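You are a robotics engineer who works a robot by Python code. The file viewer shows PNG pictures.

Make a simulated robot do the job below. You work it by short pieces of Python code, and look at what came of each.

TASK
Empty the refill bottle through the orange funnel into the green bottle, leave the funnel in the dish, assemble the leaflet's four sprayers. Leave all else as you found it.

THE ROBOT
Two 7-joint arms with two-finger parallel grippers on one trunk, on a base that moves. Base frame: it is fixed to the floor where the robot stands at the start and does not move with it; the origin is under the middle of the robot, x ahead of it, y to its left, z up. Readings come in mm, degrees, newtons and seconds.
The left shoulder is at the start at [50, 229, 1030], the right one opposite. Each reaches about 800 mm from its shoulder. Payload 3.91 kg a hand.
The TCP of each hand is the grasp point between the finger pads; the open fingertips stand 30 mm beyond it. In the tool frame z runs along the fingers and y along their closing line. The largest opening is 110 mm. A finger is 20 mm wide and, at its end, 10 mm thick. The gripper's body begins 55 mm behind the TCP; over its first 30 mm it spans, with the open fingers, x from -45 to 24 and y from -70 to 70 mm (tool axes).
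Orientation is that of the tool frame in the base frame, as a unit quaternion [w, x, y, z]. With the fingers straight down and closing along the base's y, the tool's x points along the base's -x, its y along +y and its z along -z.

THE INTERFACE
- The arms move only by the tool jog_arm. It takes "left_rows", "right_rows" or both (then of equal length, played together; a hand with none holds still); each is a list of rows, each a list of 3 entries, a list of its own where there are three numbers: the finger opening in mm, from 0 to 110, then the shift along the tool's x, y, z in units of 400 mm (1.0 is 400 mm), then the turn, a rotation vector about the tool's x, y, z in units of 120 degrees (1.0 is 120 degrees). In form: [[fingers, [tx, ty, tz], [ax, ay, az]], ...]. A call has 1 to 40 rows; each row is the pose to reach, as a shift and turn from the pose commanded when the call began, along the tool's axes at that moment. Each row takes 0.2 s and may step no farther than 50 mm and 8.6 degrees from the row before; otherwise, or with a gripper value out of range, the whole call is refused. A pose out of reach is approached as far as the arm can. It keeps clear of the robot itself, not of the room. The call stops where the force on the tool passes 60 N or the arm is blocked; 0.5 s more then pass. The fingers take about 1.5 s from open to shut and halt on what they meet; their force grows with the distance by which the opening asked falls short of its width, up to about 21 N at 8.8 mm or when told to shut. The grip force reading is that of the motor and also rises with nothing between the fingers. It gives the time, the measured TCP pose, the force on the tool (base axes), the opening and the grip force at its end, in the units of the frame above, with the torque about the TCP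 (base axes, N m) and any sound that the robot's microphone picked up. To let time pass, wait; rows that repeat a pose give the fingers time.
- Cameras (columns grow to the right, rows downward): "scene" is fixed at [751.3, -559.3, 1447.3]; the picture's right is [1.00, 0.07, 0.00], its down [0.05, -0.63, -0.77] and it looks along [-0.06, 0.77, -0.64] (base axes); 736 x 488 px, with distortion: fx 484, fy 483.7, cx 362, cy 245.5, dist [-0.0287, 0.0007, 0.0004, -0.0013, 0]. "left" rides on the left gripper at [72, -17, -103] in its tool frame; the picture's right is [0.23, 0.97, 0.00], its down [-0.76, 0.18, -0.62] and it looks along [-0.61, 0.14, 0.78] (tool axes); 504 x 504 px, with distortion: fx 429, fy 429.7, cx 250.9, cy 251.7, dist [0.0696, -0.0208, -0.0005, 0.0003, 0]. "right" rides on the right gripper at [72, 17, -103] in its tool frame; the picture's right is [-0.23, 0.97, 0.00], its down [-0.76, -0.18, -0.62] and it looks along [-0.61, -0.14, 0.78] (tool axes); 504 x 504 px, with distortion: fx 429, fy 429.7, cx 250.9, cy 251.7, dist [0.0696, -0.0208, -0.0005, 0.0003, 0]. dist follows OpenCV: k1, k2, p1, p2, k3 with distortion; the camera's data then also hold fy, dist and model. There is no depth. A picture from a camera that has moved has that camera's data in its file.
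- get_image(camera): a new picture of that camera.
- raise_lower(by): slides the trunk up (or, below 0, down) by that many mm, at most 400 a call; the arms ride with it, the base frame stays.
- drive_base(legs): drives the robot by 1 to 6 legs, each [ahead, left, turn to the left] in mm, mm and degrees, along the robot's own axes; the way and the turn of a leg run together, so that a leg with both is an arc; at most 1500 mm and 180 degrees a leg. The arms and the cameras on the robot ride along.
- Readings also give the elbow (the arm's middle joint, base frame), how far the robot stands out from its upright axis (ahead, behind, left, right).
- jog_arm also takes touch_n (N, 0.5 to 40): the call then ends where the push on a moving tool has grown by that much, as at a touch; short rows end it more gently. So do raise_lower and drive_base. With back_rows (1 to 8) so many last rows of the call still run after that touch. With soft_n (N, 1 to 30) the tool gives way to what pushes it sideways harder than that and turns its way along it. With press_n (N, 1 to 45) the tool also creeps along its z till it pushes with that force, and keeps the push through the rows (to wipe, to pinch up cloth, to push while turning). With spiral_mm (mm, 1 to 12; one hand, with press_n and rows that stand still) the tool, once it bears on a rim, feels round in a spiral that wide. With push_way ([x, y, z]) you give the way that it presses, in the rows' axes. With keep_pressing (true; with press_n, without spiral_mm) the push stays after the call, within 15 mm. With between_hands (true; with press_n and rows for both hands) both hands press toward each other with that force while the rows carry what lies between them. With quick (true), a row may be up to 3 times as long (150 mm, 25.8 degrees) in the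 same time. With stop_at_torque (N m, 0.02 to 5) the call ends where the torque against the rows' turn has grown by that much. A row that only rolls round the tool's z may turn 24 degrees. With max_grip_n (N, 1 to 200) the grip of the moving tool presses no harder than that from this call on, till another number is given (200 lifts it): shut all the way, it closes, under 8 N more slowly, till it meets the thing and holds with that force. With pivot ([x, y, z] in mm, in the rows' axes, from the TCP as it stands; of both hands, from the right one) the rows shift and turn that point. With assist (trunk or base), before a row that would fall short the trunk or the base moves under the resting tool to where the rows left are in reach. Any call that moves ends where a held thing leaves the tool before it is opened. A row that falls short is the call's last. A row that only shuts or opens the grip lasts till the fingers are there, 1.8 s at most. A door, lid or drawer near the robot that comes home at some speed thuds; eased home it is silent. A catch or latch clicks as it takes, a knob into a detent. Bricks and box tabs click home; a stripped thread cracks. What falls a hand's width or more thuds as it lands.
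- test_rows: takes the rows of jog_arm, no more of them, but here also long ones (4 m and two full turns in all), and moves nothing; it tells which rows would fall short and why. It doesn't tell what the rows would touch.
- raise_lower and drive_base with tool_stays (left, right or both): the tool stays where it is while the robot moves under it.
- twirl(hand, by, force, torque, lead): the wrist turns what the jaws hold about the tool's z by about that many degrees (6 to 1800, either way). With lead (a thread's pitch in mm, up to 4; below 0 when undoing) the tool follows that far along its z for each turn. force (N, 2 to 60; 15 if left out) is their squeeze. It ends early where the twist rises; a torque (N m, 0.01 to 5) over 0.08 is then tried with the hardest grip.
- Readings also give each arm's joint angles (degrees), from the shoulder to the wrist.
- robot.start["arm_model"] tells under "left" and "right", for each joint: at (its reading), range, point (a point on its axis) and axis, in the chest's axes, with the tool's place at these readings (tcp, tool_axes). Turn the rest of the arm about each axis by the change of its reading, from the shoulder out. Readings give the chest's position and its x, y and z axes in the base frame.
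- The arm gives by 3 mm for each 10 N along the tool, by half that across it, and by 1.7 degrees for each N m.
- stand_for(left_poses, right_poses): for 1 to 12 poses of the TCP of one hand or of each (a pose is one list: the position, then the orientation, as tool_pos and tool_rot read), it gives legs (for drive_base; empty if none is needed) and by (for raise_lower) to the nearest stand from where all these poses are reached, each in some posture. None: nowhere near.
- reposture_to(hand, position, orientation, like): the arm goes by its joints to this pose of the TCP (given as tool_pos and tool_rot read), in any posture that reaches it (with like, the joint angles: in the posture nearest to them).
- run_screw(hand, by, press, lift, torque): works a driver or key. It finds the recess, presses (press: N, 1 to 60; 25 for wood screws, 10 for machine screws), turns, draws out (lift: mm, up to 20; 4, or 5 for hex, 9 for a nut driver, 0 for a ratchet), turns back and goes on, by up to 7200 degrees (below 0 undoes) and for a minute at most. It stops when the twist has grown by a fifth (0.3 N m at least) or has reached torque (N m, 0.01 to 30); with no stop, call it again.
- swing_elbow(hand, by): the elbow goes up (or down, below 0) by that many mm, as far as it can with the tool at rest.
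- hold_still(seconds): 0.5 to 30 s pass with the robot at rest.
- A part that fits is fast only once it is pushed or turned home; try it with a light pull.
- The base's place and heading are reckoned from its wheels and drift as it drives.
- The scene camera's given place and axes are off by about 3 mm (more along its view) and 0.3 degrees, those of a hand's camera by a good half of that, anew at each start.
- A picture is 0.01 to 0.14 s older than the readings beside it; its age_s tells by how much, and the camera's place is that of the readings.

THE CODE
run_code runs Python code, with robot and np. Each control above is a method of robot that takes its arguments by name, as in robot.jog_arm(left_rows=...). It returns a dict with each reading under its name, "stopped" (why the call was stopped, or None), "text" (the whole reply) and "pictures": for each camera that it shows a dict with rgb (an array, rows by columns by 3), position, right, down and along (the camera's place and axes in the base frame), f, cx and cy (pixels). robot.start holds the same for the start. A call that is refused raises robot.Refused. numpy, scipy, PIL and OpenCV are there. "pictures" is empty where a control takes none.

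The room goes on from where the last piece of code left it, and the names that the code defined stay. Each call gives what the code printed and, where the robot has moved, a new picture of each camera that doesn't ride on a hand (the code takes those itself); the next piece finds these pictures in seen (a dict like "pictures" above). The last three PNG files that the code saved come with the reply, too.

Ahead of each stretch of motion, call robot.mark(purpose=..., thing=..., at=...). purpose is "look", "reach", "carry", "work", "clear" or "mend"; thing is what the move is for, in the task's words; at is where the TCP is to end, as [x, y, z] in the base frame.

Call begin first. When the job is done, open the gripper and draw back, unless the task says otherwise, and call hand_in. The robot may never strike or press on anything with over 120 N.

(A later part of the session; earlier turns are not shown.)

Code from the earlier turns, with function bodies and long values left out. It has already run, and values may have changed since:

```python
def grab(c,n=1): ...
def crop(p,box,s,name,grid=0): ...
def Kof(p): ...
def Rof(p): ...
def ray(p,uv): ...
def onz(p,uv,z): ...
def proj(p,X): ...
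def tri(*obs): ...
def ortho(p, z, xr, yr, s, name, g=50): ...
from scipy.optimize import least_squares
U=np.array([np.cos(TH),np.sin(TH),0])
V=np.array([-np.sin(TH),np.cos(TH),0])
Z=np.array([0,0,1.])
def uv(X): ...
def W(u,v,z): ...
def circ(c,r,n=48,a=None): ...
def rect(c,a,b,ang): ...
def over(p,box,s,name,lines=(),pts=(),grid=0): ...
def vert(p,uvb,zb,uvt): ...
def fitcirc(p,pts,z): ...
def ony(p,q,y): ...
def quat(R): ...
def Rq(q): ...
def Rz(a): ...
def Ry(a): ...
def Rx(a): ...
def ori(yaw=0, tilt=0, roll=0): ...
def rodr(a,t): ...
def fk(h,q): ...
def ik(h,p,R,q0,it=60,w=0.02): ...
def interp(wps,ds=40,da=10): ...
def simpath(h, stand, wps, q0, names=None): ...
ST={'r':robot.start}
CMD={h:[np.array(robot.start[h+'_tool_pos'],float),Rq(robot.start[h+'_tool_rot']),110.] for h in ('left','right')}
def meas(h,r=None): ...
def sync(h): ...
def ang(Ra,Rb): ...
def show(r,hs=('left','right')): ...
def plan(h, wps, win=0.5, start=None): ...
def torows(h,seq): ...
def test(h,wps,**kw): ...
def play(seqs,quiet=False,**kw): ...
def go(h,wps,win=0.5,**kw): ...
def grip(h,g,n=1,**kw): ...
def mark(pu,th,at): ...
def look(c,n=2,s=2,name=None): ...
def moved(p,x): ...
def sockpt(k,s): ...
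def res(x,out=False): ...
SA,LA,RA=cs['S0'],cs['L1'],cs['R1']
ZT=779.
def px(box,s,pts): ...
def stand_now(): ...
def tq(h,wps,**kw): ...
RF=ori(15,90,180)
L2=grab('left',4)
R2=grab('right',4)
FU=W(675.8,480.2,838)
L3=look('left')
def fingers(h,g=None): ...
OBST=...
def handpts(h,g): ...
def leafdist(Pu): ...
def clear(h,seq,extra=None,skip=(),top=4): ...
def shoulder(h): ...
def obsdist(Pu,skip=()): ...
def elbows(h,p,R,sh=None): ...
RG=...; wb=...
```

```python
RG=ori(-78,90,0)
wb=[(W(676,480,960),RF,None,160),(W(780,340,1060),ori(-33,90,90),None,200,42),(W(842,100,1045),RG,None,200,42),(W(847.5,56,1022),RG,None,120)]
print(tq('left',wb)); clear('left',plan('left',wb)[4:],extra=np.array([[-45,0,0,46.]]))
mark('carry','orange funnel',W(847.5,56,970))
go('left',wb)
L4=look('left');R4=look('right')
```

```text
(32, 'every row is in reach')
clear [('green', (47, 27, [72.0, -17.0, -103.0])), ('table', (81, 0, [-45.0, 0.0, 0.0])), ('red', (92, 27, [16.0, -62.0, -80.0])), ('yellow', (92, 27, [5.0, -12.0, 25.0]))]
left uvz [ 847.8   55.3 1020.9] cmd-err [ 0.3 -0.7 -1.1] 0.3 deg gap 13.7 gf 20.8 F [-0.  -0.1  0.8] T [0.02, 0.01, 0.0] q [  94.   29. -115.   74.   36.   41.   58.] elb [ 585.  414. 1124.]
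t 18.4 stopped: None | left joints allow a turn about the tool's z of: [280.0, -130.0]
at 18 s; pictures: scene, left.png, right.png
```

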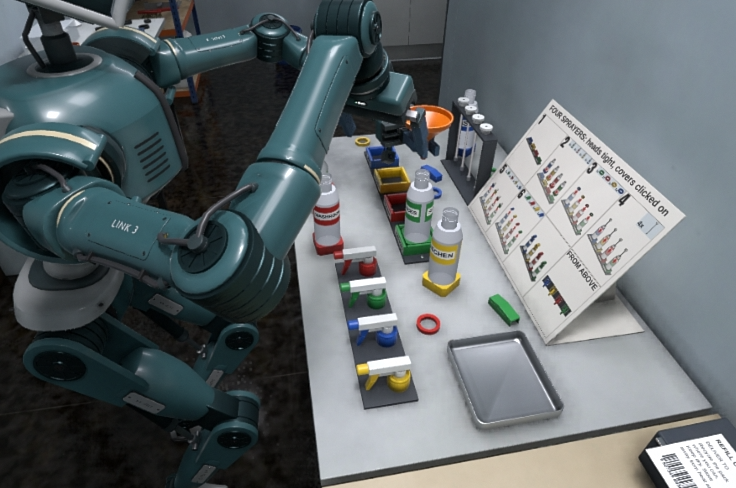

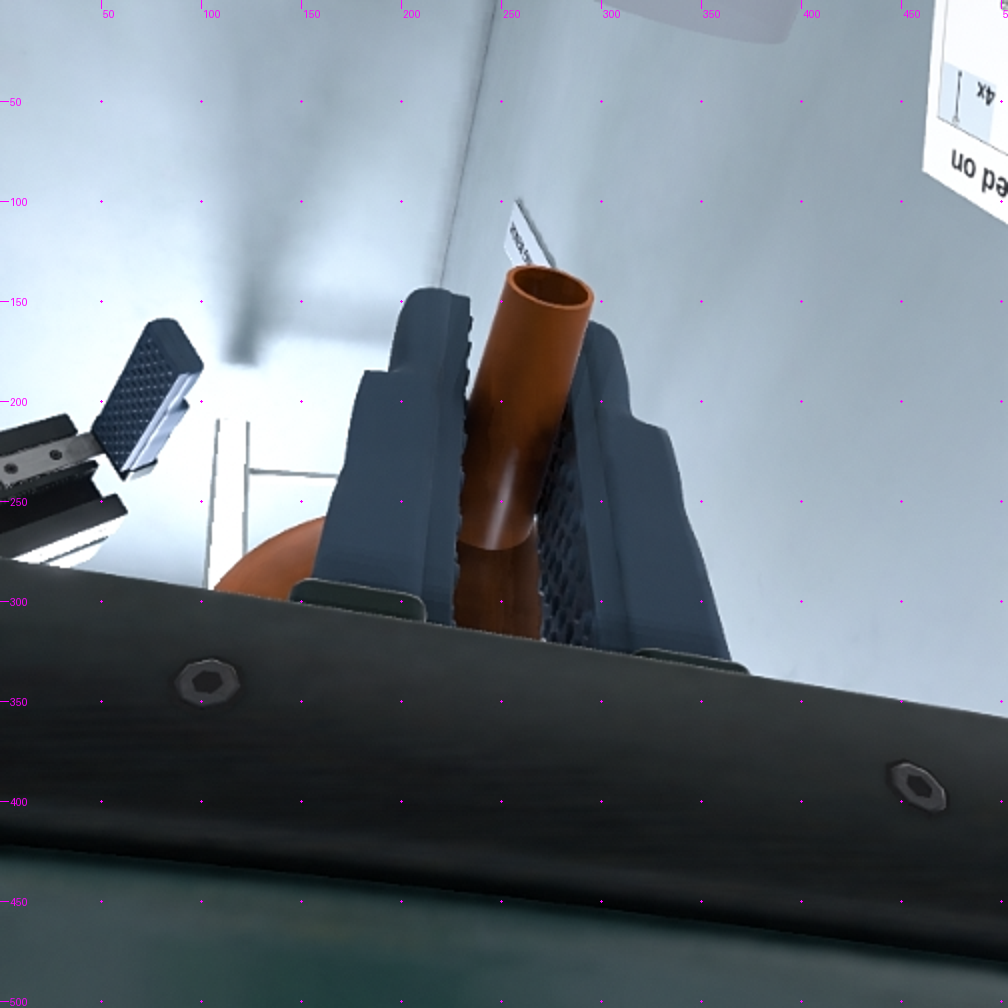

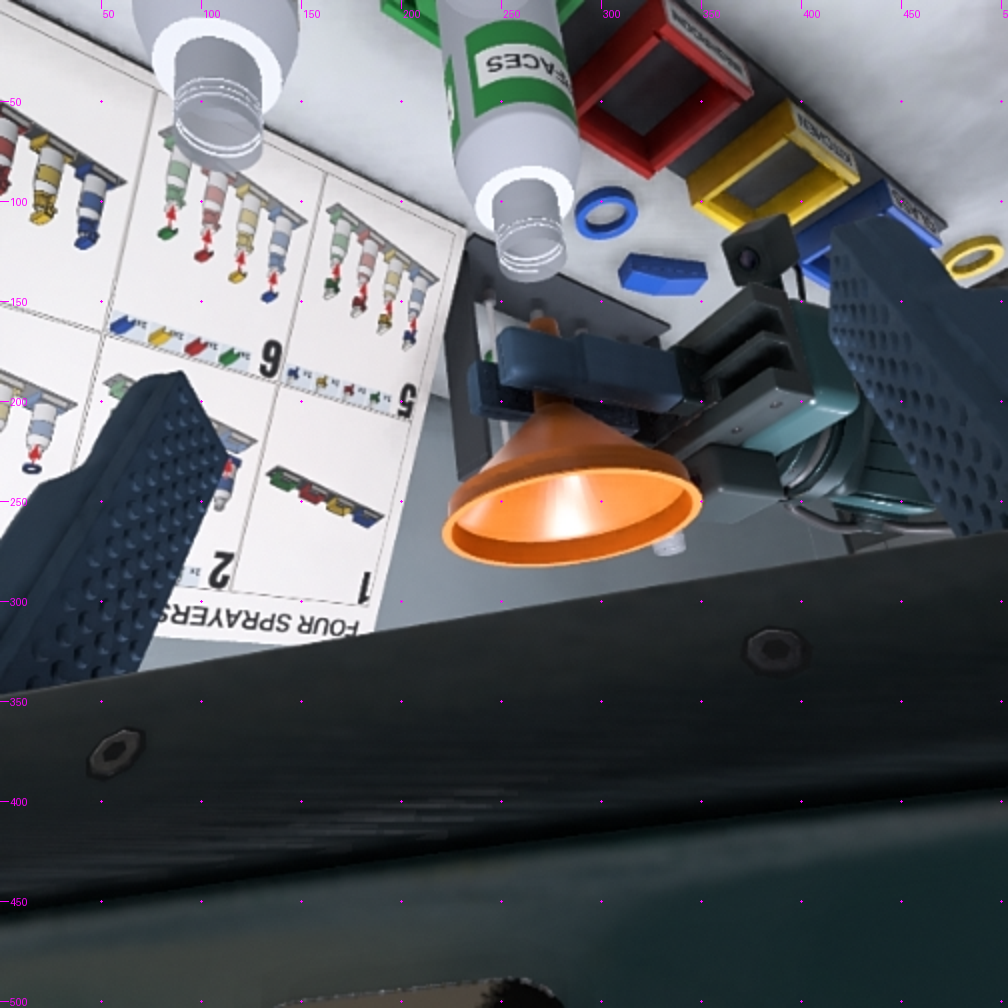

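```python
P_,R_=meas('left'); tip=P_+R_[:,0]*29
N=W(847.6,56,957)
over(L4,(200,0,440,180),5,'a.png',[circ(N,14),circ(tip,5.4)],grid=20)
over(R4,(200,60,380,300),5,'b.png',[circ(N,14),circ(N,11),circ(tip,5.4),circ(tip+Z*87,46),np.array([tip,tip-Z*35])],grid=20)
```

```text
at 18 s; pictures: a.png, b.png
```

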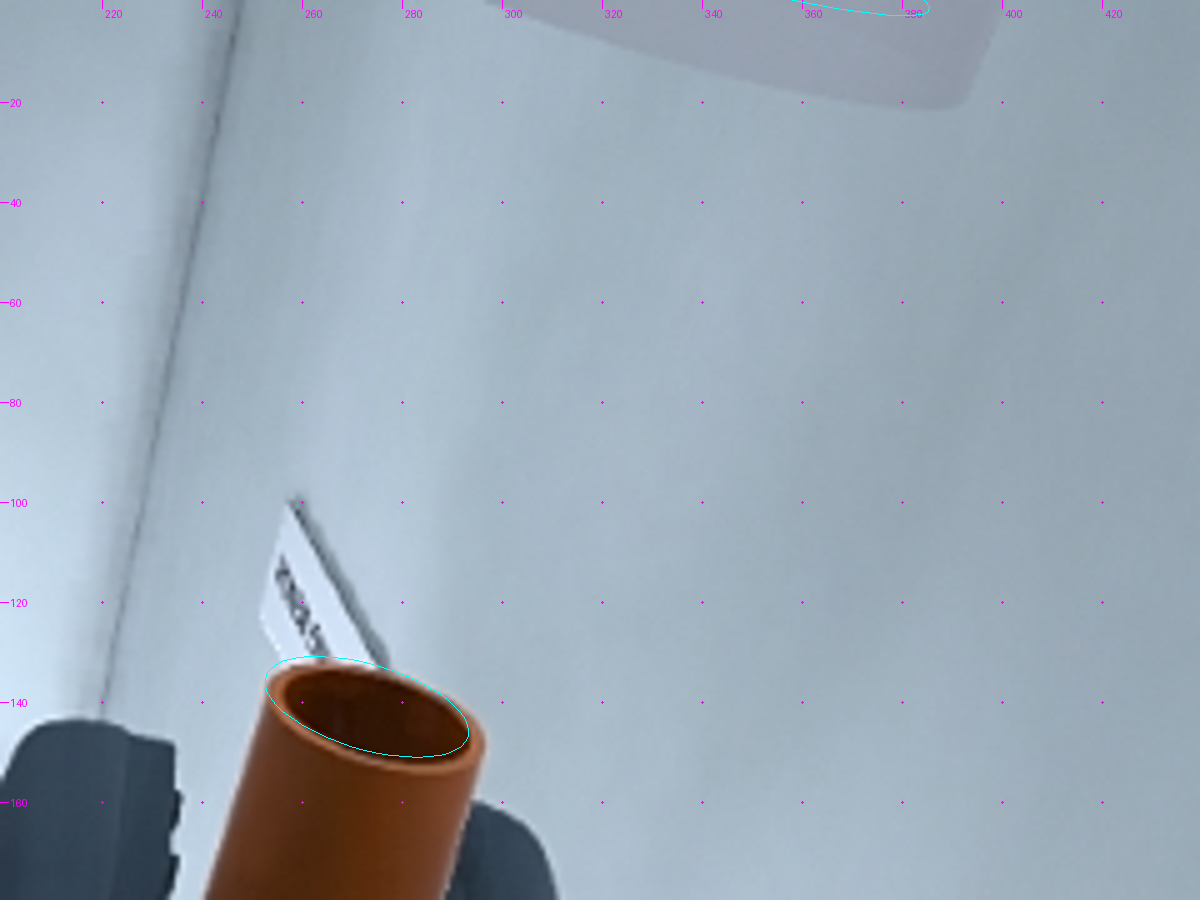

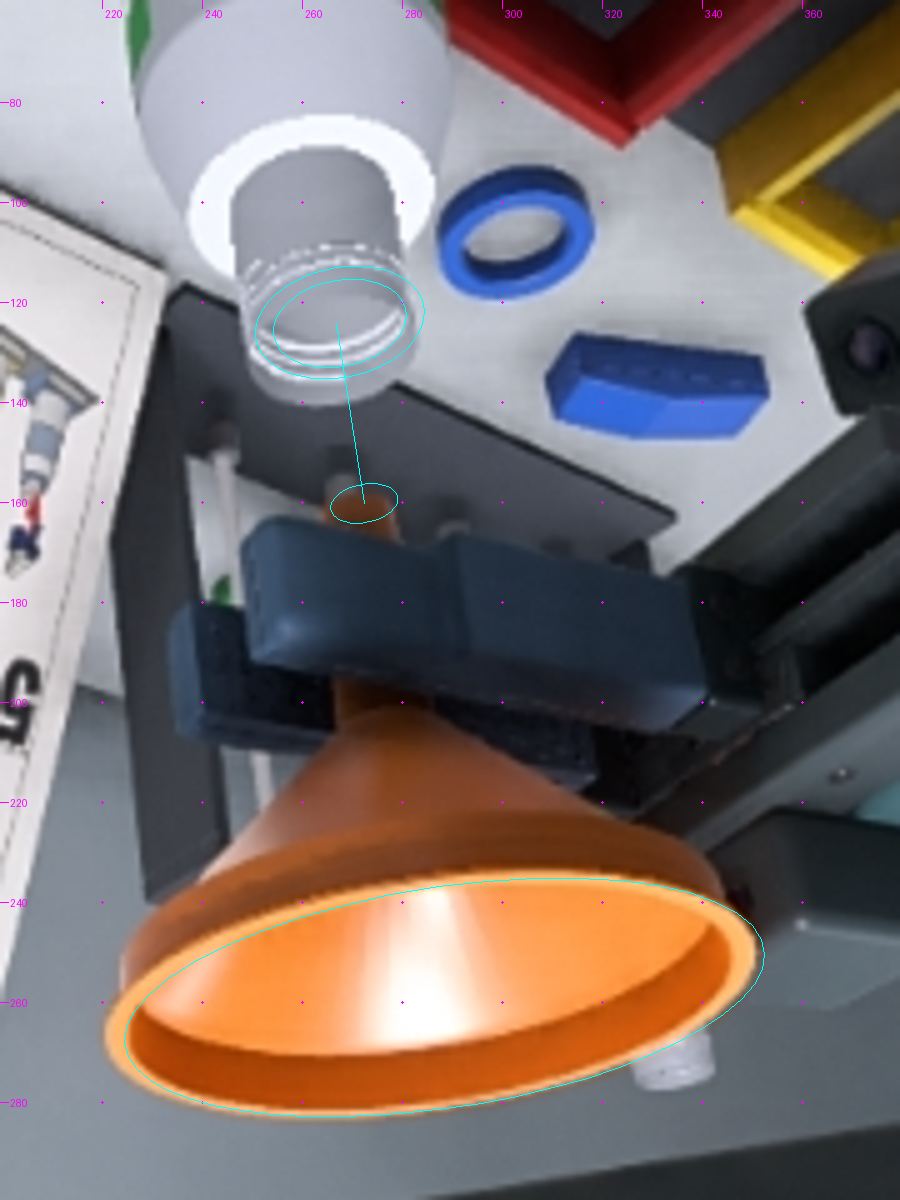

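```python
mark('carry','orange funnel',W(847.7,56,975))
go('left',[(W(847.7,56,975),RG,None,50)],win=0.4)
L5=grab('left',3);R5=grab('right',3)
N=W(847.6,56,961.5)
over(L5,(180,20,440,300),4,'a.png',[circ(N,14)],grid=20)
over(R5,(200,60,380,300),4,'b.png',[circ(N,14),circ(N,11)],grid=20)
```

```text
left uvz [848.1  56.3 973.7] cmd-err [ 0.4  0.3 -1.3] 0.2 deg gap 13.7 gf 21.4 F [0.  0.2 0.3] T [0.02, -0.03, -0.02] q [  88.   28. -114.   70.   35.   43.   54.] elb [ 587.  408. 1093.]
t 20.1 stopped: None | left joints allow a turn about the tool's z of: [270.0, -130.0]
at 20 s; pictures: scene, a.png, b.png
```

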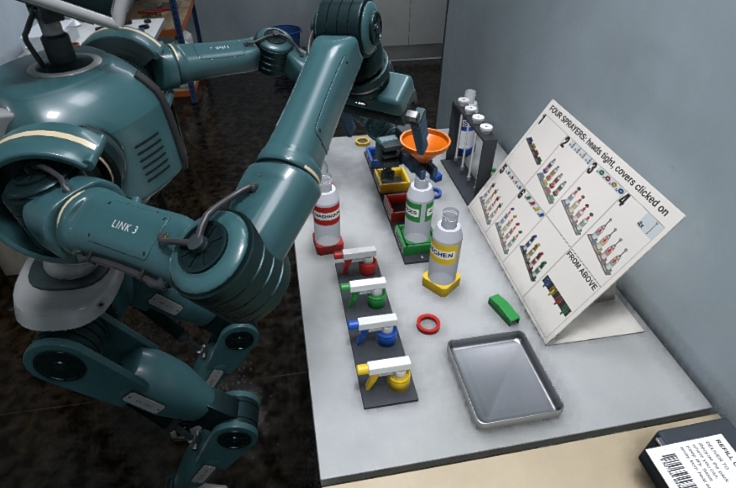

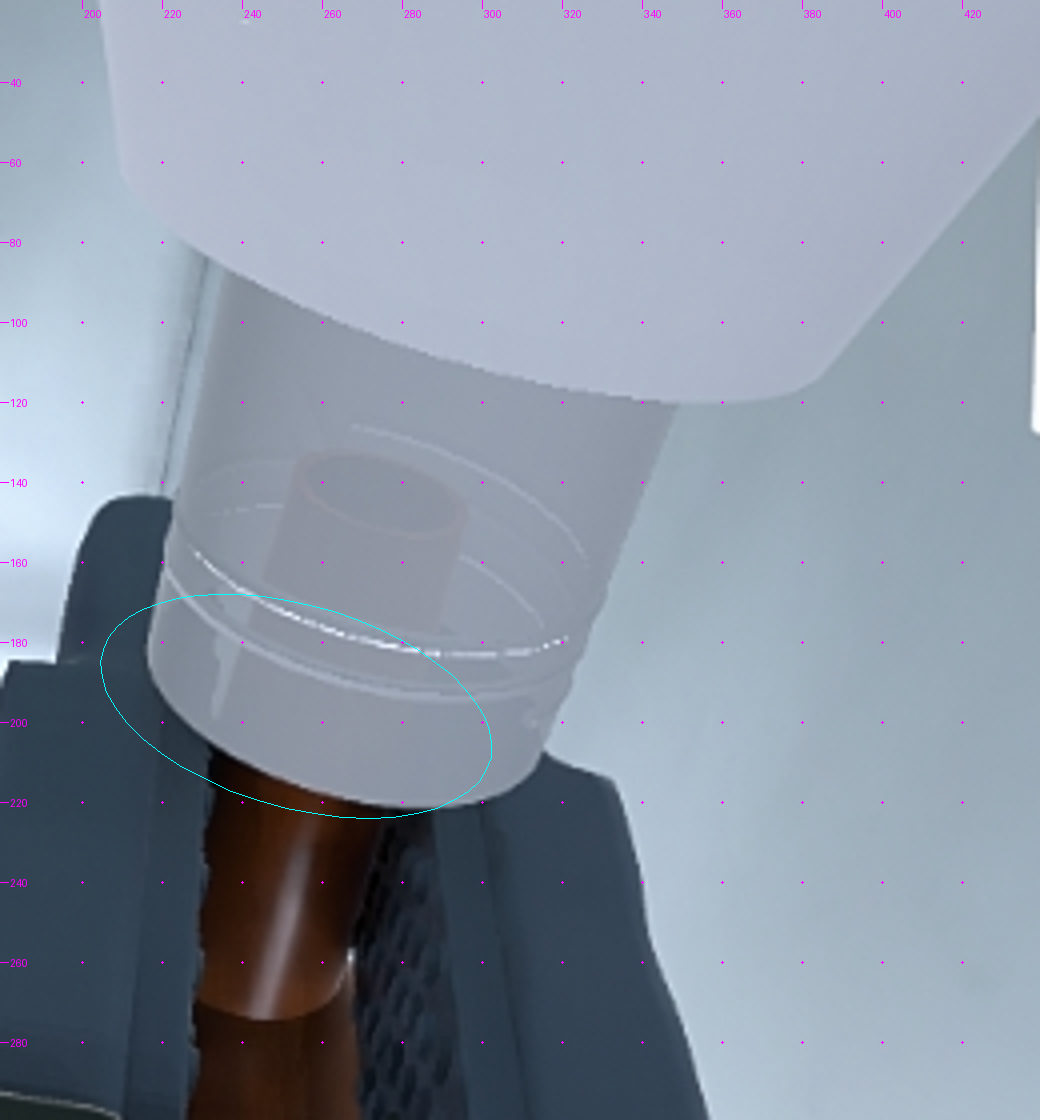

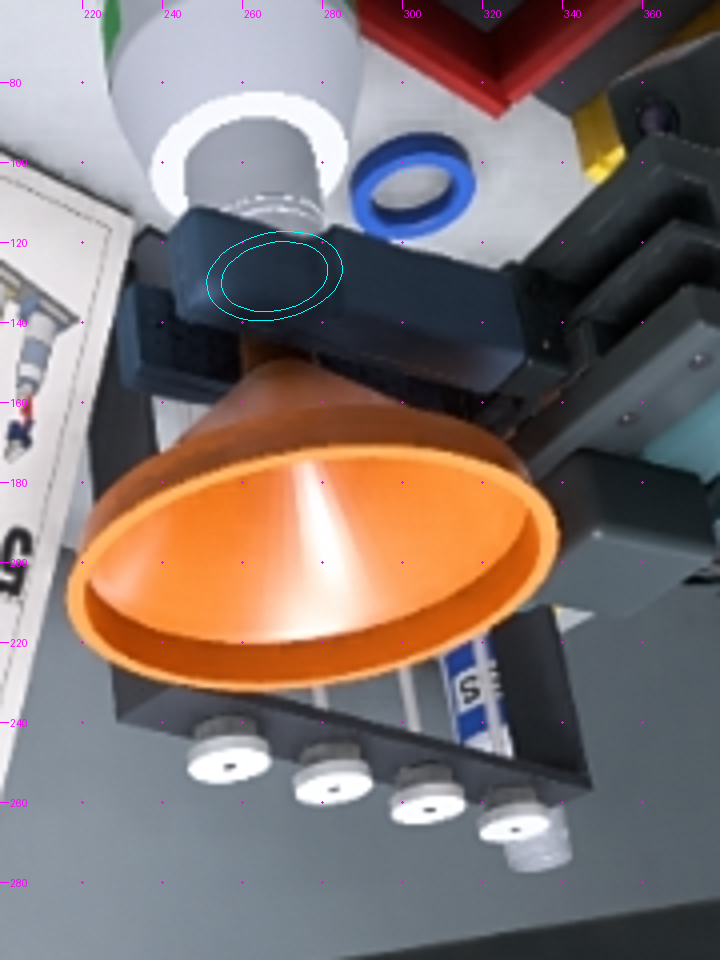

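```python
mark('clear','orange funnel',W(847.7,56,975))
p,R,_=CMD['left']
play({'left':[(p,R,g) for g in (18,18,24,32,42,54,68,84,84)]})
R6=look('right');L6=look('left')
RB=ori(-35,90,180); RFB=W(656,226,857)
wc=[(p-R[:,2]*90+Z*4,R,84,150),(W(740,260,1050),ori(-55,90,90),None,200,42),(W(615,270,1010),ori(-38,90,160),None,200,42),(RFB-RB[:,2]*65+Z*60,RB,None,150)]
print(tq('left',wc+[(RFB,RB,None,100)])); OBST['funnel']=('c',849,56,48,1005); clear('left',plan('left',wc+[(RFB,RB,None,100)])[3:],top=6)
```

```text
left uvz [848.   56.1 973.7] cmd-err [ 0.3  0.1 -1.3] 0.3 deg gap 83.8 gf 0.0 F [ 0.2  1.  -0.1] T [-0.01, 0.01, -0.02] q [  88.   28. -114.   70.   35.   43.   54.] elb [ 592.  410. 1092.]
t 23.6 stopped: None | left joints allow a turn about the tool's z of: [270.0, -130.0]
(33, 'left hand would fall short: row 24, 25 (row 24: joint 4 at its end (1 is at the shoulder); short by 9.0 mm and 4.0 degrees; another posture of the arm reaches the last pose; with assist the robot looks for a place from which the rows are in reach)')
clear [('refill', (16, 26, [-5.0, 47.0, 25.0])), ('funnel', (16, 0, [-5.0, 47.0, 25.0])), ('table', (30, 29, [0.0, 0.0, -115.0])), ('green', (39, 0, [5.0, -47.0, 25.0])), ('red', (48, 29, [5.0, 47.0, 25.0])), ('socks', (71, 0, [72.0, -17.0, -103.0]))]
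at 24 s; pictures: scene, right.png, left.png
```

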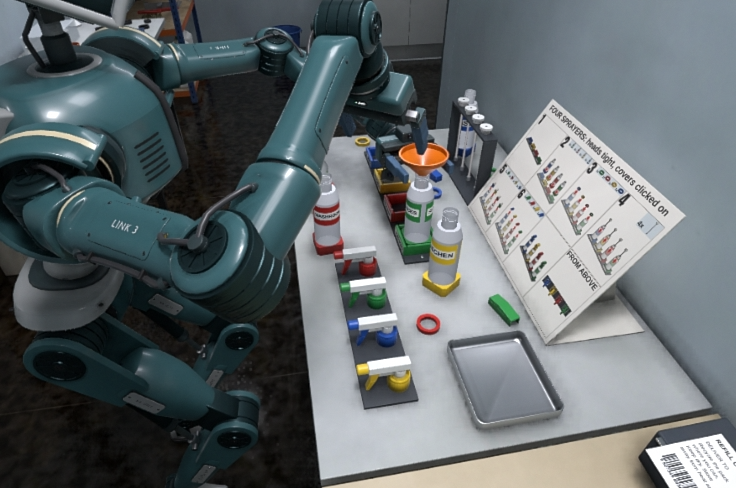

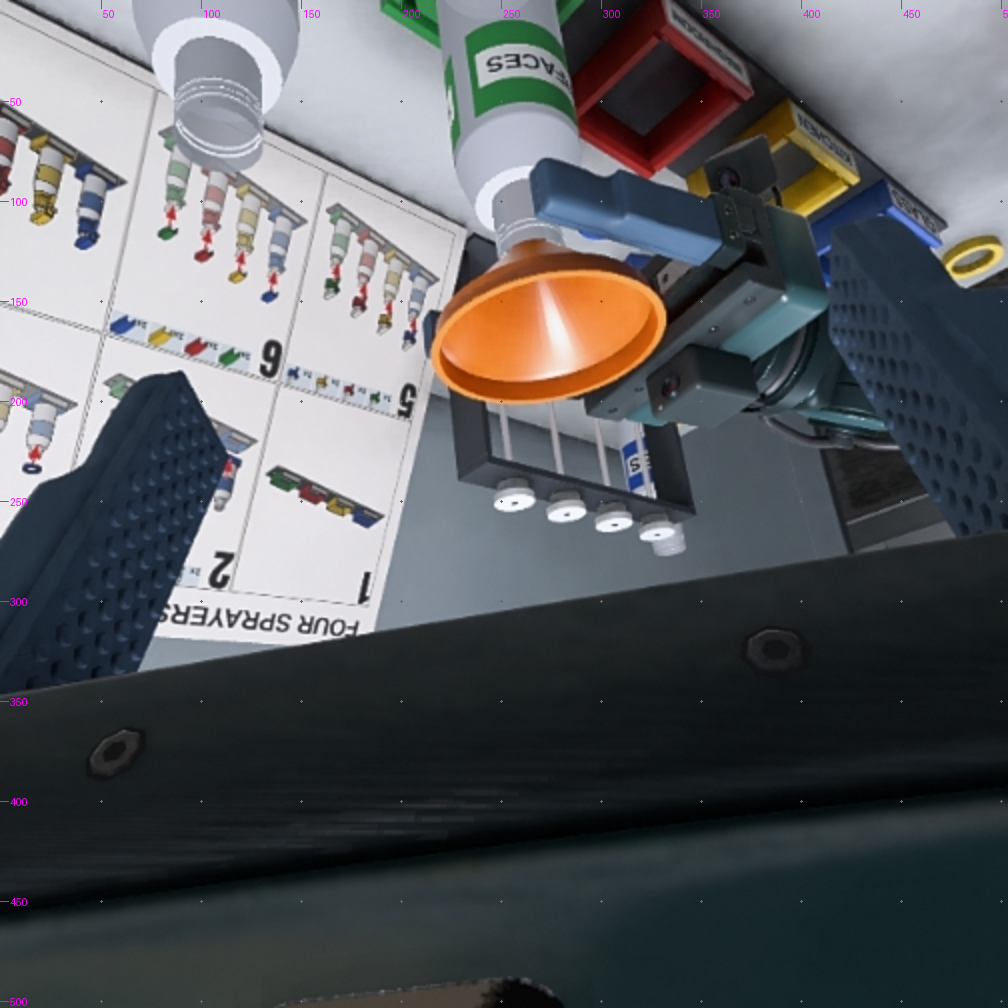

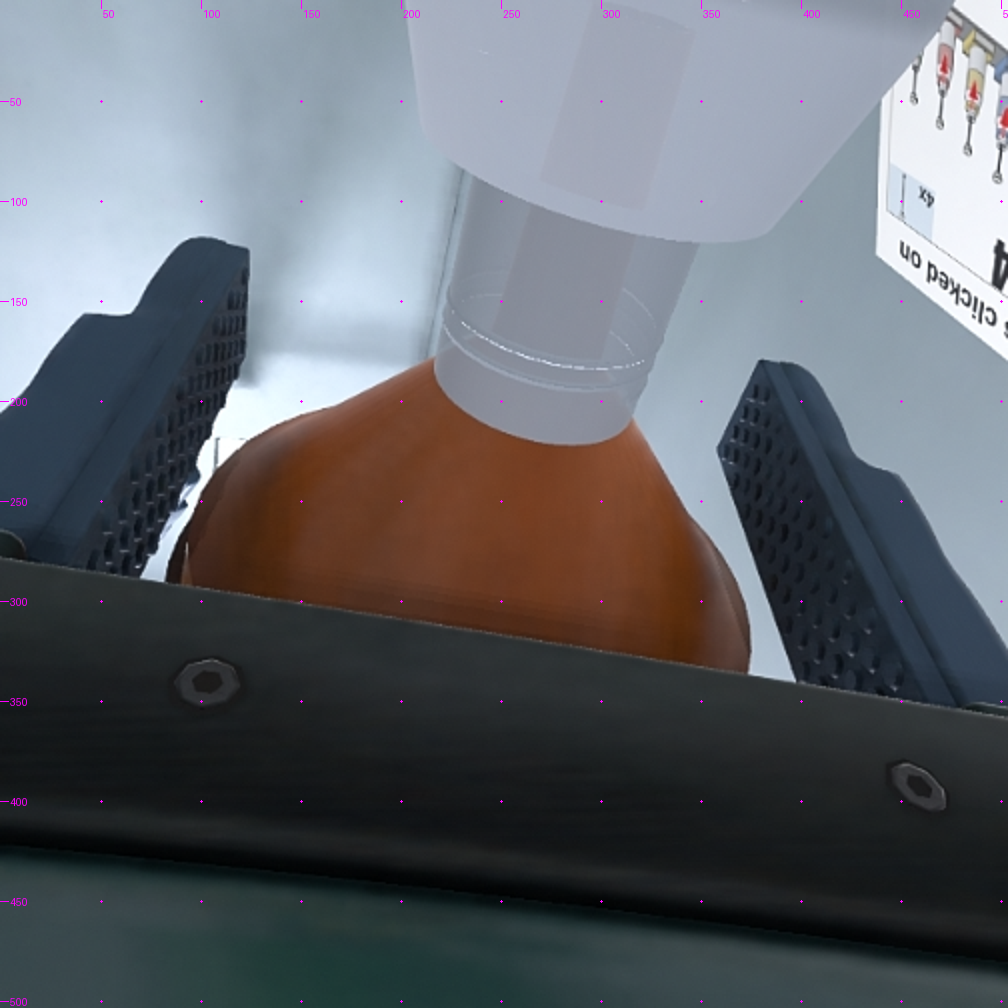

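```python
p,R,_=CMD['left']
for y in (-35,-45,-55):
    RB=ori(y,90,180)
    wc=[(p-R[:,2]*90+Z*4,R,84,150),(W(750,270,1030),ori(-62,90,90),None,200,42),(W(650,305,975),ori(y-5,90,160),None,200,42),(RFB-RB[:,2]*70+Z*45,RB,None,150)]
    print(y,tq('left',wc+[(RFB,RB,None,100)])); clear('left',plan('left',wc+[(RFB,RB,None,100)])[3:],top=4)
    elbows('left',RFB,RB)
```

```text
-35 (33, 'every row is in reach')
clear [('refill', (14, 22, [-5.0, 47.0, 25.0])), ('funnel', (16, 0, [-5.0, 47.0, 25.0])), ('table', (30, 29, [0.0, 0.0, -115.0])), ('green', (39, 0, [5.0, -47.0, 25.0]))]
   swivel 45 elbow [ 499.  524. 1091.] table 65 bend 69
   swivel 70 elbow [ 412.  563. 1032.] table 65 bend 47
   swivel 90 elbow [341. 560. 977.] table 65 bend 30
   swivel 110 elbow [278. 527. 922.] table 65 bend 14
   swivel 135 elbow [222. 450. 863.] table 65 bend 13
   swivel 160 elbow [201. 346. 825.] table 65 bend 33
-45 (32, 'every row is in reach')
clear [('refill', (16, 25, [5.0, -47.0, 25.0])), ('funnel', (17, 0, [-5.0, 47.0, 25.0])), ('table', (27, 28, [0.0, 0.0, -115.0])), ('green', (40, 0, [5.0, -47.0, 25.0]))]
   swivel 45 elbow [ 483.  537. 1098.] table 50 bend 60
   swivel 70 elbow [ 398.  569. 1036.] table 50 bend 39
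   swivel 90 elbow [333. 561. 978.] table 50 bend 24
   swivel 110 elbow [278. 525. 919.] table 50 bend 16
   swivel 135 elbow [233. 447. 857.] table 50 bend 28
   swivel 160 elbow [224. 345. 818.] table 50 bend 48
-55 (32, 'left hand would fall short: row 28, 29 (row 28: joint 3, 7 at its end (1 is at the shoulder); short by 1.0 mm and 7.0 degrees; another posture of the arm reaches the last pose; with assist the robot looks for a place from which the rows are in reach)')
clear [('refill', (16, 25, [-5.0, 47.0, 25.0])), ('funnel', (16, 0, [-5.0, 47.0, 25.0])), ('table', (26, 28, [0.0, 0.0, -115.0])), ('green', (39, 0, [5.0, -47.0, 25.0]))]
   swivel 45 elbow [ 477.  541. 1103.] table 36 bend 56
   swivel 70 elbow [ 398.  570. 1039.] table 36 bend 37
   swivel 90 elbow [338. 561. 978.] table 36 bend 28
   swivel 110 elbow [290. 525. 918.] table 36 bend 28
   swivel 135 elbow [254. 449. 854.] table 36 bend 42
   swivel 160 elbow [251. 351. 813.] table 36 bend 61
at 24 s; pictures: scene
```

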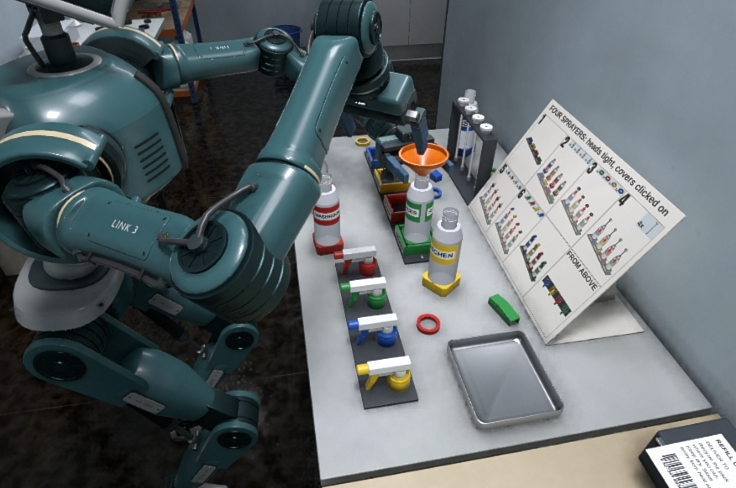

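```python
def pourpose(yaw,a,lip,sg,hl=72.,rl=18.):
    R=ori(yaw,90,180+sg*a); return lip-R@np.array([hl,-sg*rl*YS,0]),R
# which tool y points to the side that goes down
R=ori(0,90,180+60); YS=1 if R[2,1]>0 else -1; print(R,YS)
for y in (-35,):
    RB=ori(y,90,180)
    wc=[(p-CMD['left'][1][:,2]*90+Z*4,CMD['left'][1],84,150),(W(750,270,1030),ori(-62,90,90),None,200,42),(W(650,305,975),ori(y-5,90,160),None,200,42),(RFB-RB[:,2]*70+Z*45,RB,None,150),(RFB,RB,None,100),(RFB+Z*90,RB,None,100)]
    for sg,py in [(1,-10),(1,-30),(1,-50),(-1,-60),(-1,-80)]:
        w=[pourpose(py,a,W(849,56,z)+(1-min(a,60)/60)*70*sg*Rz(py)@V,sg)+(None,200,42) for a,z in [(0,1040),(60,1040),(90,1025),(125,1020)]]
        print(sg,py,[uv(x[0]).round() for x in w],tq('left',wc+w))
```

```text
[[ 0.2  0.1  1. ]
 [-0.8 -0.5  0.2]
 [ 0.5 -0.9 -0. ]] -1
1 -10 [array([864., 143., 968.]), array([ 861.,  126., 1020.]), array([ 862.,  127., 1043.]), array([ 857.,  104., 1076.])] (58, 'left hand would fall short: row 37, 38, 39, 40 (row 37: joint 5 at its end (1 is at the shoulder); short by 13.0 mm and 12.0 degrees; another posture of the arm reaches the last pose; with assist the robot looks for a place from which the rows are in reach)')
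1 -30 [array([893., 132., 968.]), array([ 885.,  118., 1020.]), array([ 885.,  118., 1043.]), array([ 873.,   98., 1076.])] (59, 'every row is in reach')
1 -50 [array([916., 113., 968.]), array([ 904.,  102., 1020.]), array([ 904.,  102., 1043.]), array([ 886.,   87., 1076.])] (60, 'every row is in reach')
-1 -60 [array([773.,  12., 968.]), array([ 787.,   20., 1020.]), array([ 787.,   20., 1043.]), array([ 807.,   32., 1076.])] (59, 'every row is in reach')
-1 -80 [array([762.,  41., 968.]), array([ 779.,   44., 1020.]), array([ 778.,   43., 1043.]), array([ 801.,   48., 1076.])] (58, 'every row is in reach')
at 24 s; pictures: scene
```

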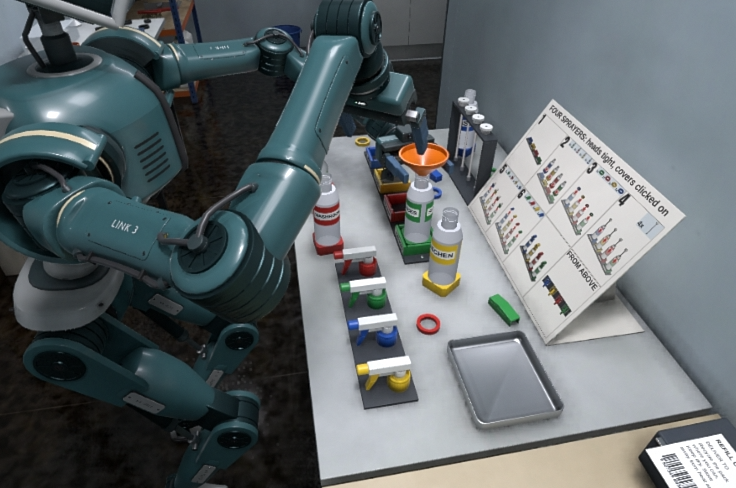

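```python
RB=ori(-35,90,180); p,R,_=CMD['left']
wc=[(p-R[:,2]*90+Z*4,R,84,150),(W(750,270,1030),ori(-62,90,90),None,200,42),(W(645,305,975),ori(-40,90,160),None,200,42),(RFB-RB[:,2]*70+Z*35,RB,None,150)]
mark('reach','refill bottle',RFB)
go('left',wc)
L7=grab('left',3); R7=grab('right',3)
rf=W(656,226,ZT)
over(L7,(0,0,504,360),2.5,'left.png',[circ(rf+Z*62,24.5),circ(rf+Z*115,24.5),circ(rf+Z*150,18)],grid=50)
crop(R7,(200,60,380,240),5,'b.png',20)
```

```text
left uvz [598.5 265.7 892.5] cmd-err [-0.1 -0.4  0.5] 0.3 deg gap 83.8 gf 0.1 F [-0.4 -0.5  0.6] T [-0.01, 0.03, -0.01] q [-41.  33.   8. 134. -65.  18. -85.] elb [154. 452. 900.]
t 30.9 stopped: None | left joints allow a turn about the tool's z of: [100.0, -360.0]
at 31 s; pictures: scene, left.png, b.png
```

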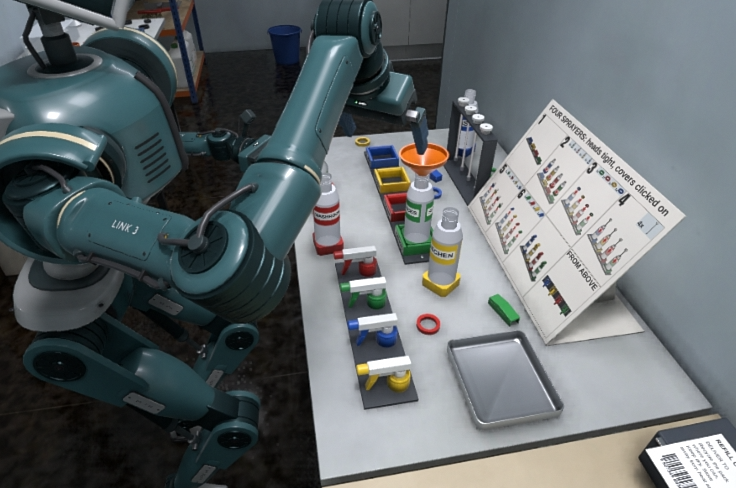

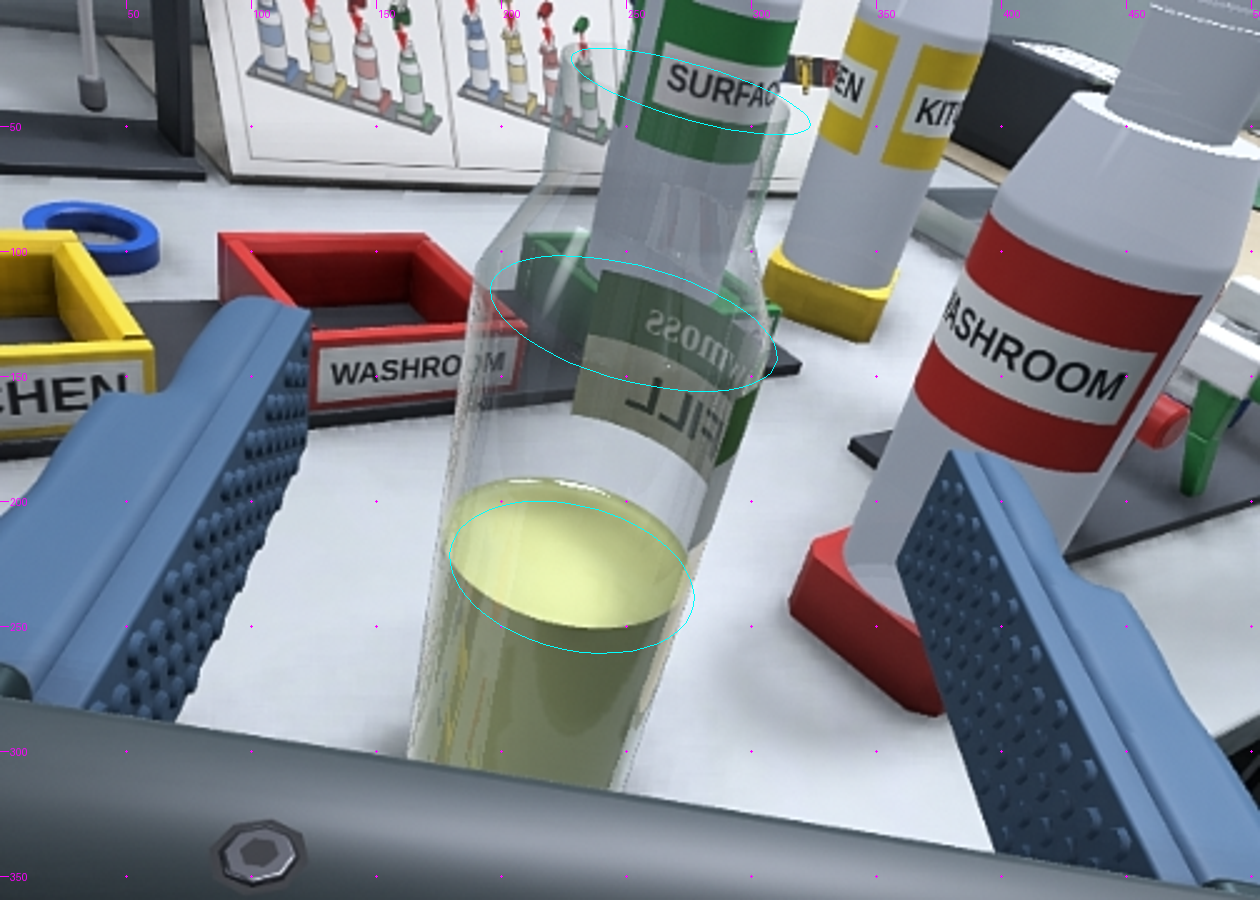

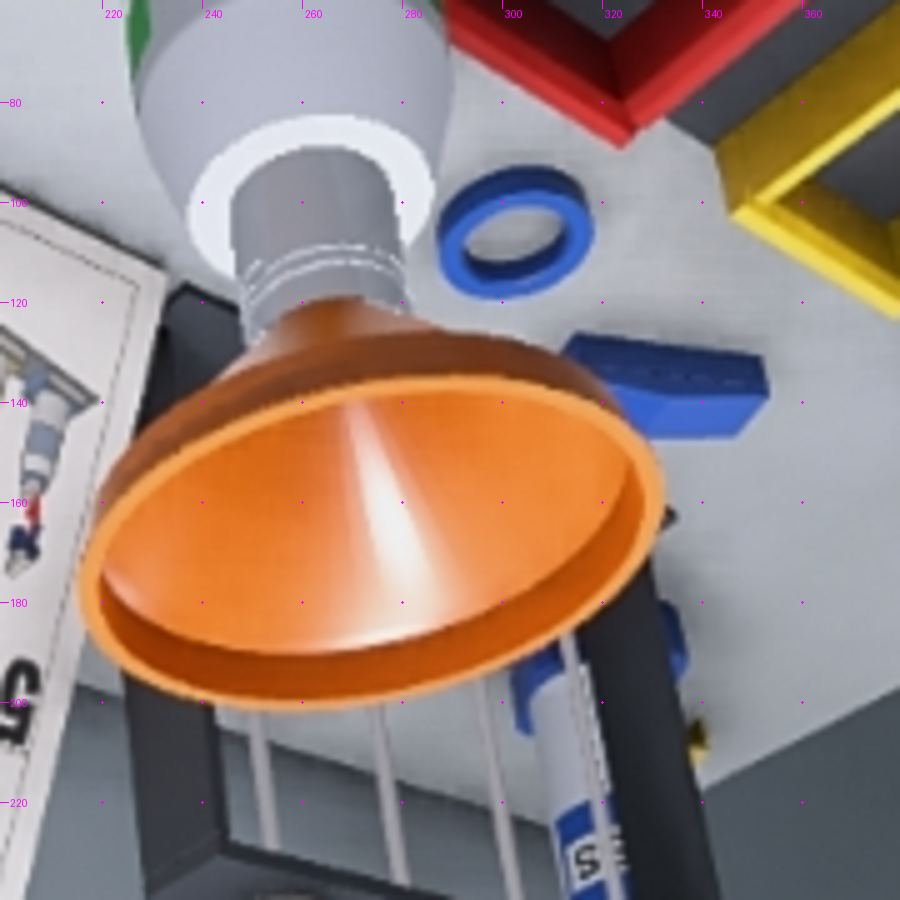

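```python
def axdist(p,q,c):
    o,d=ray(p,q); n=np.cross(d,Z); n/=np.linalg.norm(n); return abs((o-np.array([c[0],c[1],0]))@n)
sil=[(L7,(189.3,112)),(L7,(178,190)),(L7,(163,300)),(L7,(252,315)),(L7,(281.5,215)),(L7,(299,160)),(SA,(305.5,168)),(SA,(327.4,168)),(SA,(308,205))]
s=least_squares(lambda x:[(axdist(p,q,x)-x[2])*(1 if p is L7 else .4) for p,q in sil],list(W(656,226,0)[:2])+[25]); print(uv([s.x[0],s.x[1],0]),s.x[2],s.fun)
rf=np.array([s.x[0],s.x[1],ZT])
for z in (1000,1003,1006): c,r=fitcirc(R7,px((200,60),5,[(80,600),(140,490),(300,397),(470,375),(620,425),(664,500),(600,605),(450,690),(290,712),(140,680)]),z); print(uv(c),r)
over(L7,(160,0,340,200),5,'a.png',[circ(rf+Z*h,r) for h,r in [(151,17),(131,17),(114,25),(68,24)]],grid=20)
```

```text
[655.  229.5   0. ] 24.60724392055324 [ 0.1  0.2 -0.4  1.4 -0.5 -0.9 -0.2  0.1  0.3]
[ 851.8   59.  1000. ] 46.793467057541406
[ 848.6   55.4 1003. ] 46.033009846414
[ 845.4   51.8 1006. ] 45.272552635295
at 31 s; pictures: a.png
```

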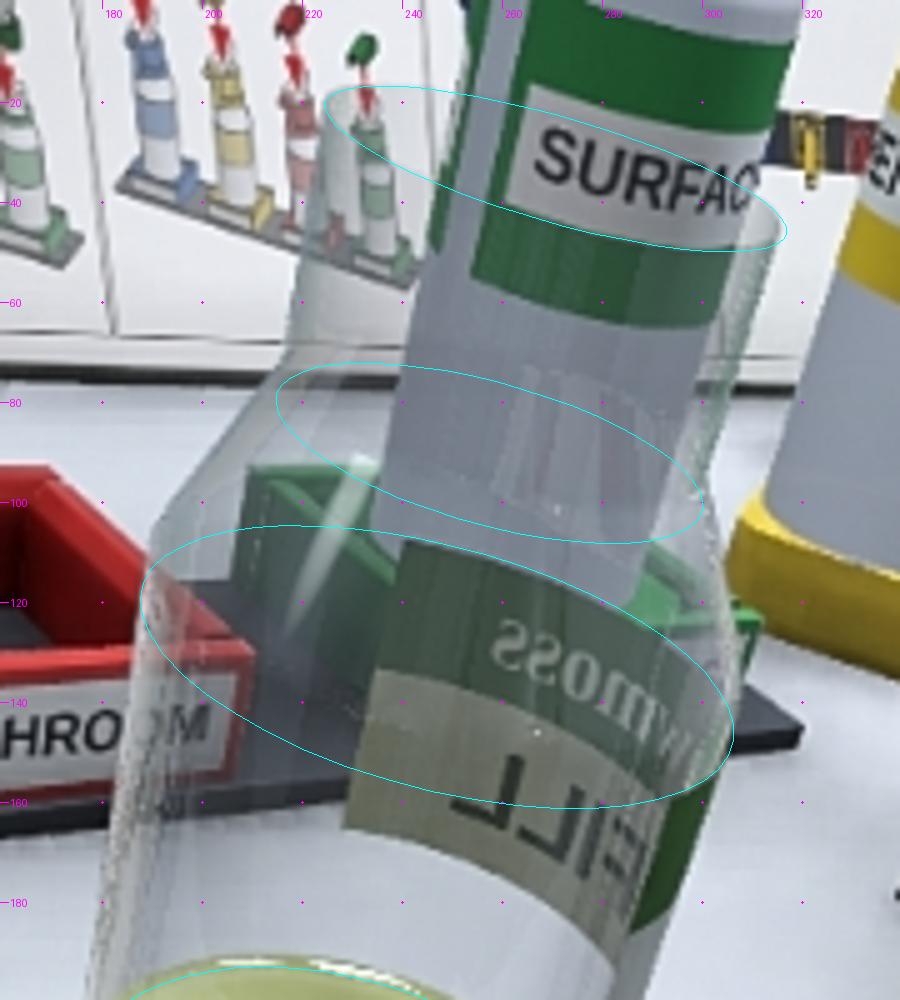

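```python
RFB=W(655.3,229.2,855)
mark('reach','refill bottle',RFB)
go('left',[(RFB-RB[:,2]*20+Z*2,RB,None,120),(RFB,RB,None,70)],win=0.4)
grip('left',0)
L8=look('left')
g=np.mgrid[-24:24.1:.8,-24:24.1:.8,2:151:.8].reshape(3,-1).T
rin=np.interp(g[:,2],[0,119,135,151],[23.4,23.4,15.3,15.3]); g=g[np.hypot(g[:,0],g[:,1])<rin]
print('V0',(g[:,2]<68).sum()*.512/1000)
for a in range(56,112,3):
    s,c=np.sin(np.radians(a)),np.cos(np.radians(a)); hh=g[:,2]*c-g[:,0]*s; lip=151*c-15.3*s
    print(a,round((hh<lip).sum()*.512/1000,1),end=' | ')
```

```text
left uvz [656.5 230.2 853.7] cmd-err [ 1.2  1.  -1.3] 0.1 deg gap 83.8 gf 0.0 F [-0.6  0.7  0.2] T [-0.02, 0.0, -0.02] q [-23.  35.  -9. 123. -71.  10. -82.] elb [222. 454. 864.]
t 32.6 stopped: None | left joints allow a turn about the tool's z of: [100.0, -360.0]
left uvz [656.4 230.1 853.8] cmd-err [ 1.1  0.9 -1.2] 0.2 deg gap 48.5 gf 20.8 F [-0.8 -0.4  0.1] T [0.0, 0.01, 0.0] q [-23.  35.  -9. 124. -71.  10. -82.] elb [222. 454. 864.]
t 33.8 stopped: None | left joints allow a turn about the tool's z of: [100.0, -360.0]
V0 114.781696
56 208.8 | 59 204.3 | 62 198.7 | 65 191.9 | 68 183.3 | 71 172.0 | 74 156.5 | 77 134.6 | 80 108.6 | 83 81.7 | 86 55.6 | 89 31.9 | 92 12.6 | 95 3.2 | 98 0.9 | 101 0.2 | 104 0.0 | 107 0.0 | 110 0.0 |
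at 34 s; pictures: scene, left.png
```

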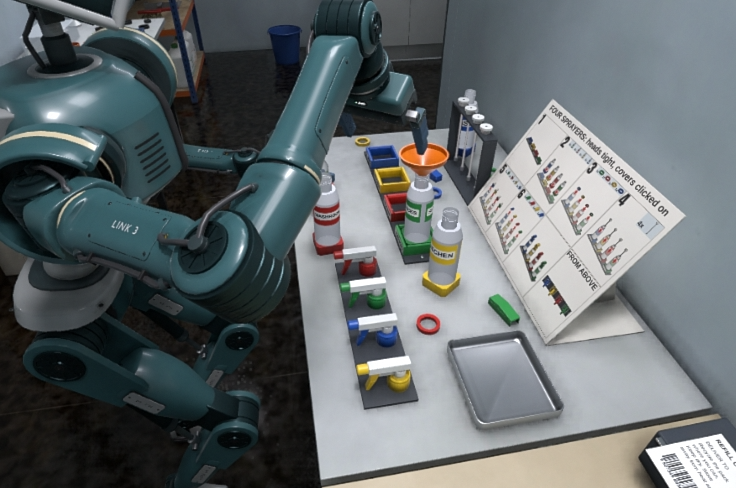

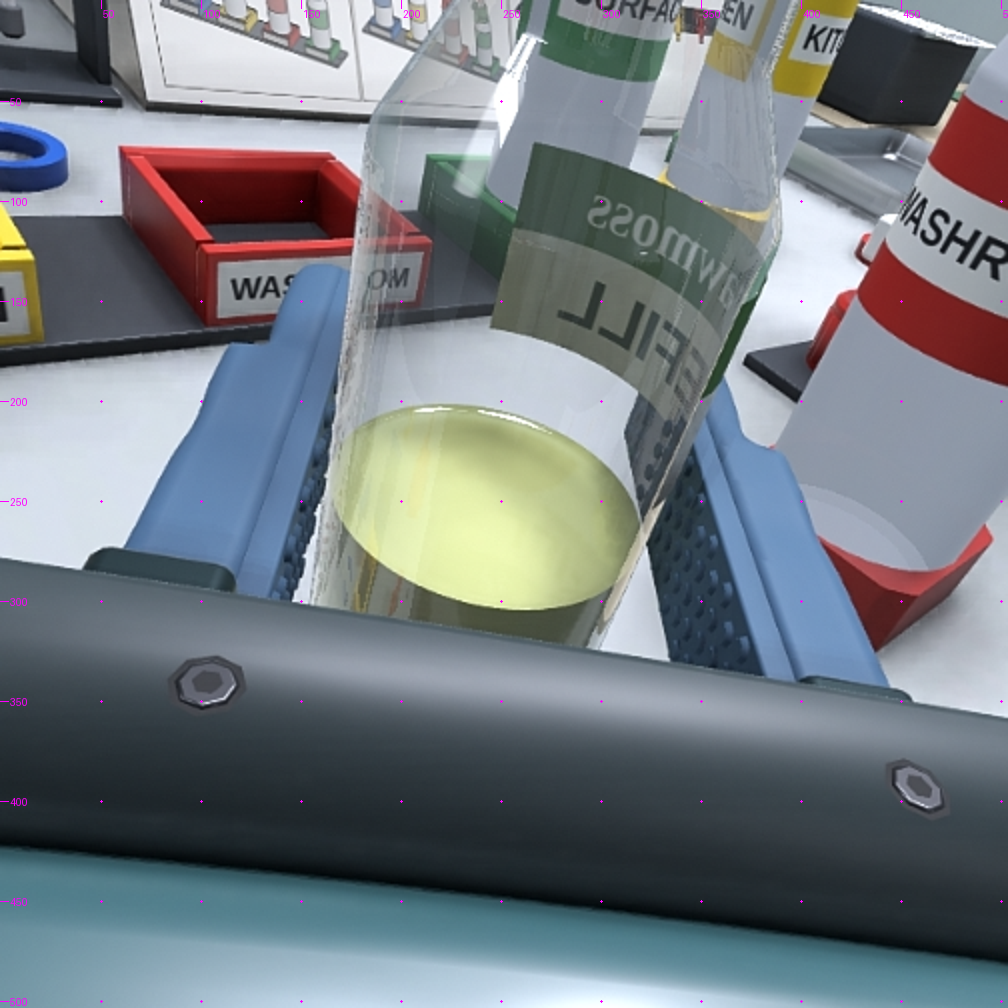

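```python
FC=W(848.8,55.6,1003); PY=-32
side=Rz(PY)@V
def pp(a,off=11,dz=0):
    z=np.interp(a,[40,55,70,80,90,110,125],[1062,1046,1033,1026,1020,1015,1014])+dz
    return pourpose(PY,a,np.array([FC[0],FC[1],z])+side*off,1,hl=76,rl=16.5)
wp=[(RFB+Z*95,RB,None,130),(W(820,200,1000),ori(PY,90,195),None,150,30),pp(42,30)+(None,120,28),pp(58)+(None,60,20)]
print(tq('left',wp+[pp(90)+(None,100),pp(120)+(None,100)]))
ex=np.array([[x,0,0,25.] for x in (-52,-30,0,25)]+[[60,0,0,17]])
clear('left',plan('left',wp,0.7)[2:],extra=ex,skip=('refill',),top=5)
print([uv(w[0]).round() for w in wp])
```

```text
(29, 'every row is in reach')
clear [('funnel', (4, 19, [25.0, 0.0, 0.0])), ('table', (33, 0, [-52.0, 0.0, 0.0])), ('green', (38, 17, [16.0, 62.0, -63.0])), ('red', (63, 3, [5.0, 29.0, 25.0])), ('rack', (84, 15, [-52.0, 0.0, 0.0]))]
[array([655., 229., 950.]), array([ 820.,  200., 1000.]), array([ 898.,  135., 1014.]), array([ 893.,  127., 1017.])]
at 34 s; pictures: scene
```

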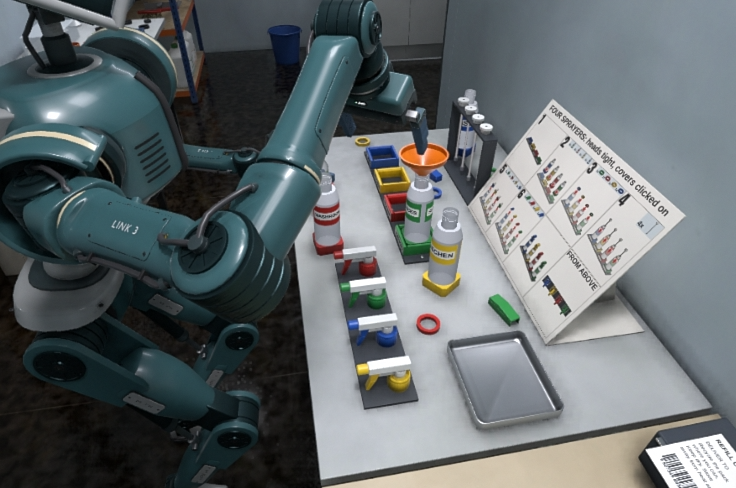

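```python
wp=[(RFB+Z*95,RB,None,130),(W(820,205,1010),ori(PY,90,195),None,150,30),pp(42,35,8)+(None,120,28),pp(58,13,6)+(None,60,20)]
mark('carry','refill bottle',wp[-1][0])
go('left',wp,win=0.7)
R9=grab('right',3);L9=look('left')
def botl(h='left'):
    P_,R_=meas(h); t=np.linspace(0,2*np.pi,40)
    return [P_+np.outer(np.ones(40),R_[:,0])*x+r*(np.outer(np.cos(t),R_[:,1])+np.outer(np.sin(t),R_[:,2])) for x,r in [(76,16.5),(44,24.6)]]
lip=meas('left')[0]+meas('left')[1]@np.array([76,16.5,0])
over(R9,(180,80,400,290),5,'b.png',botl()+[circ(FC,46),np.array([lip,[lip[0],lip[1],1003]])],pts=[FC],grid=20)
```

```text
left uvz [ 893.8  128.7 1022.1] cmd-err [-0.7  0.  -1. ] 0.5 deg gap 48.5 gf 20.9 F [-1.   0.6 -1.6] T [-0.03, 0.04, -0.02] q [  76.   40.  -86.   96.  -20.  -24. -139.] elb [ 550.  467. 1049.]
t 38.8 stopped: None | left joints allow a turn about the tool's z of: [90.0, -300.0]
at 39 s; pictures: scene, left.png, b.png
```

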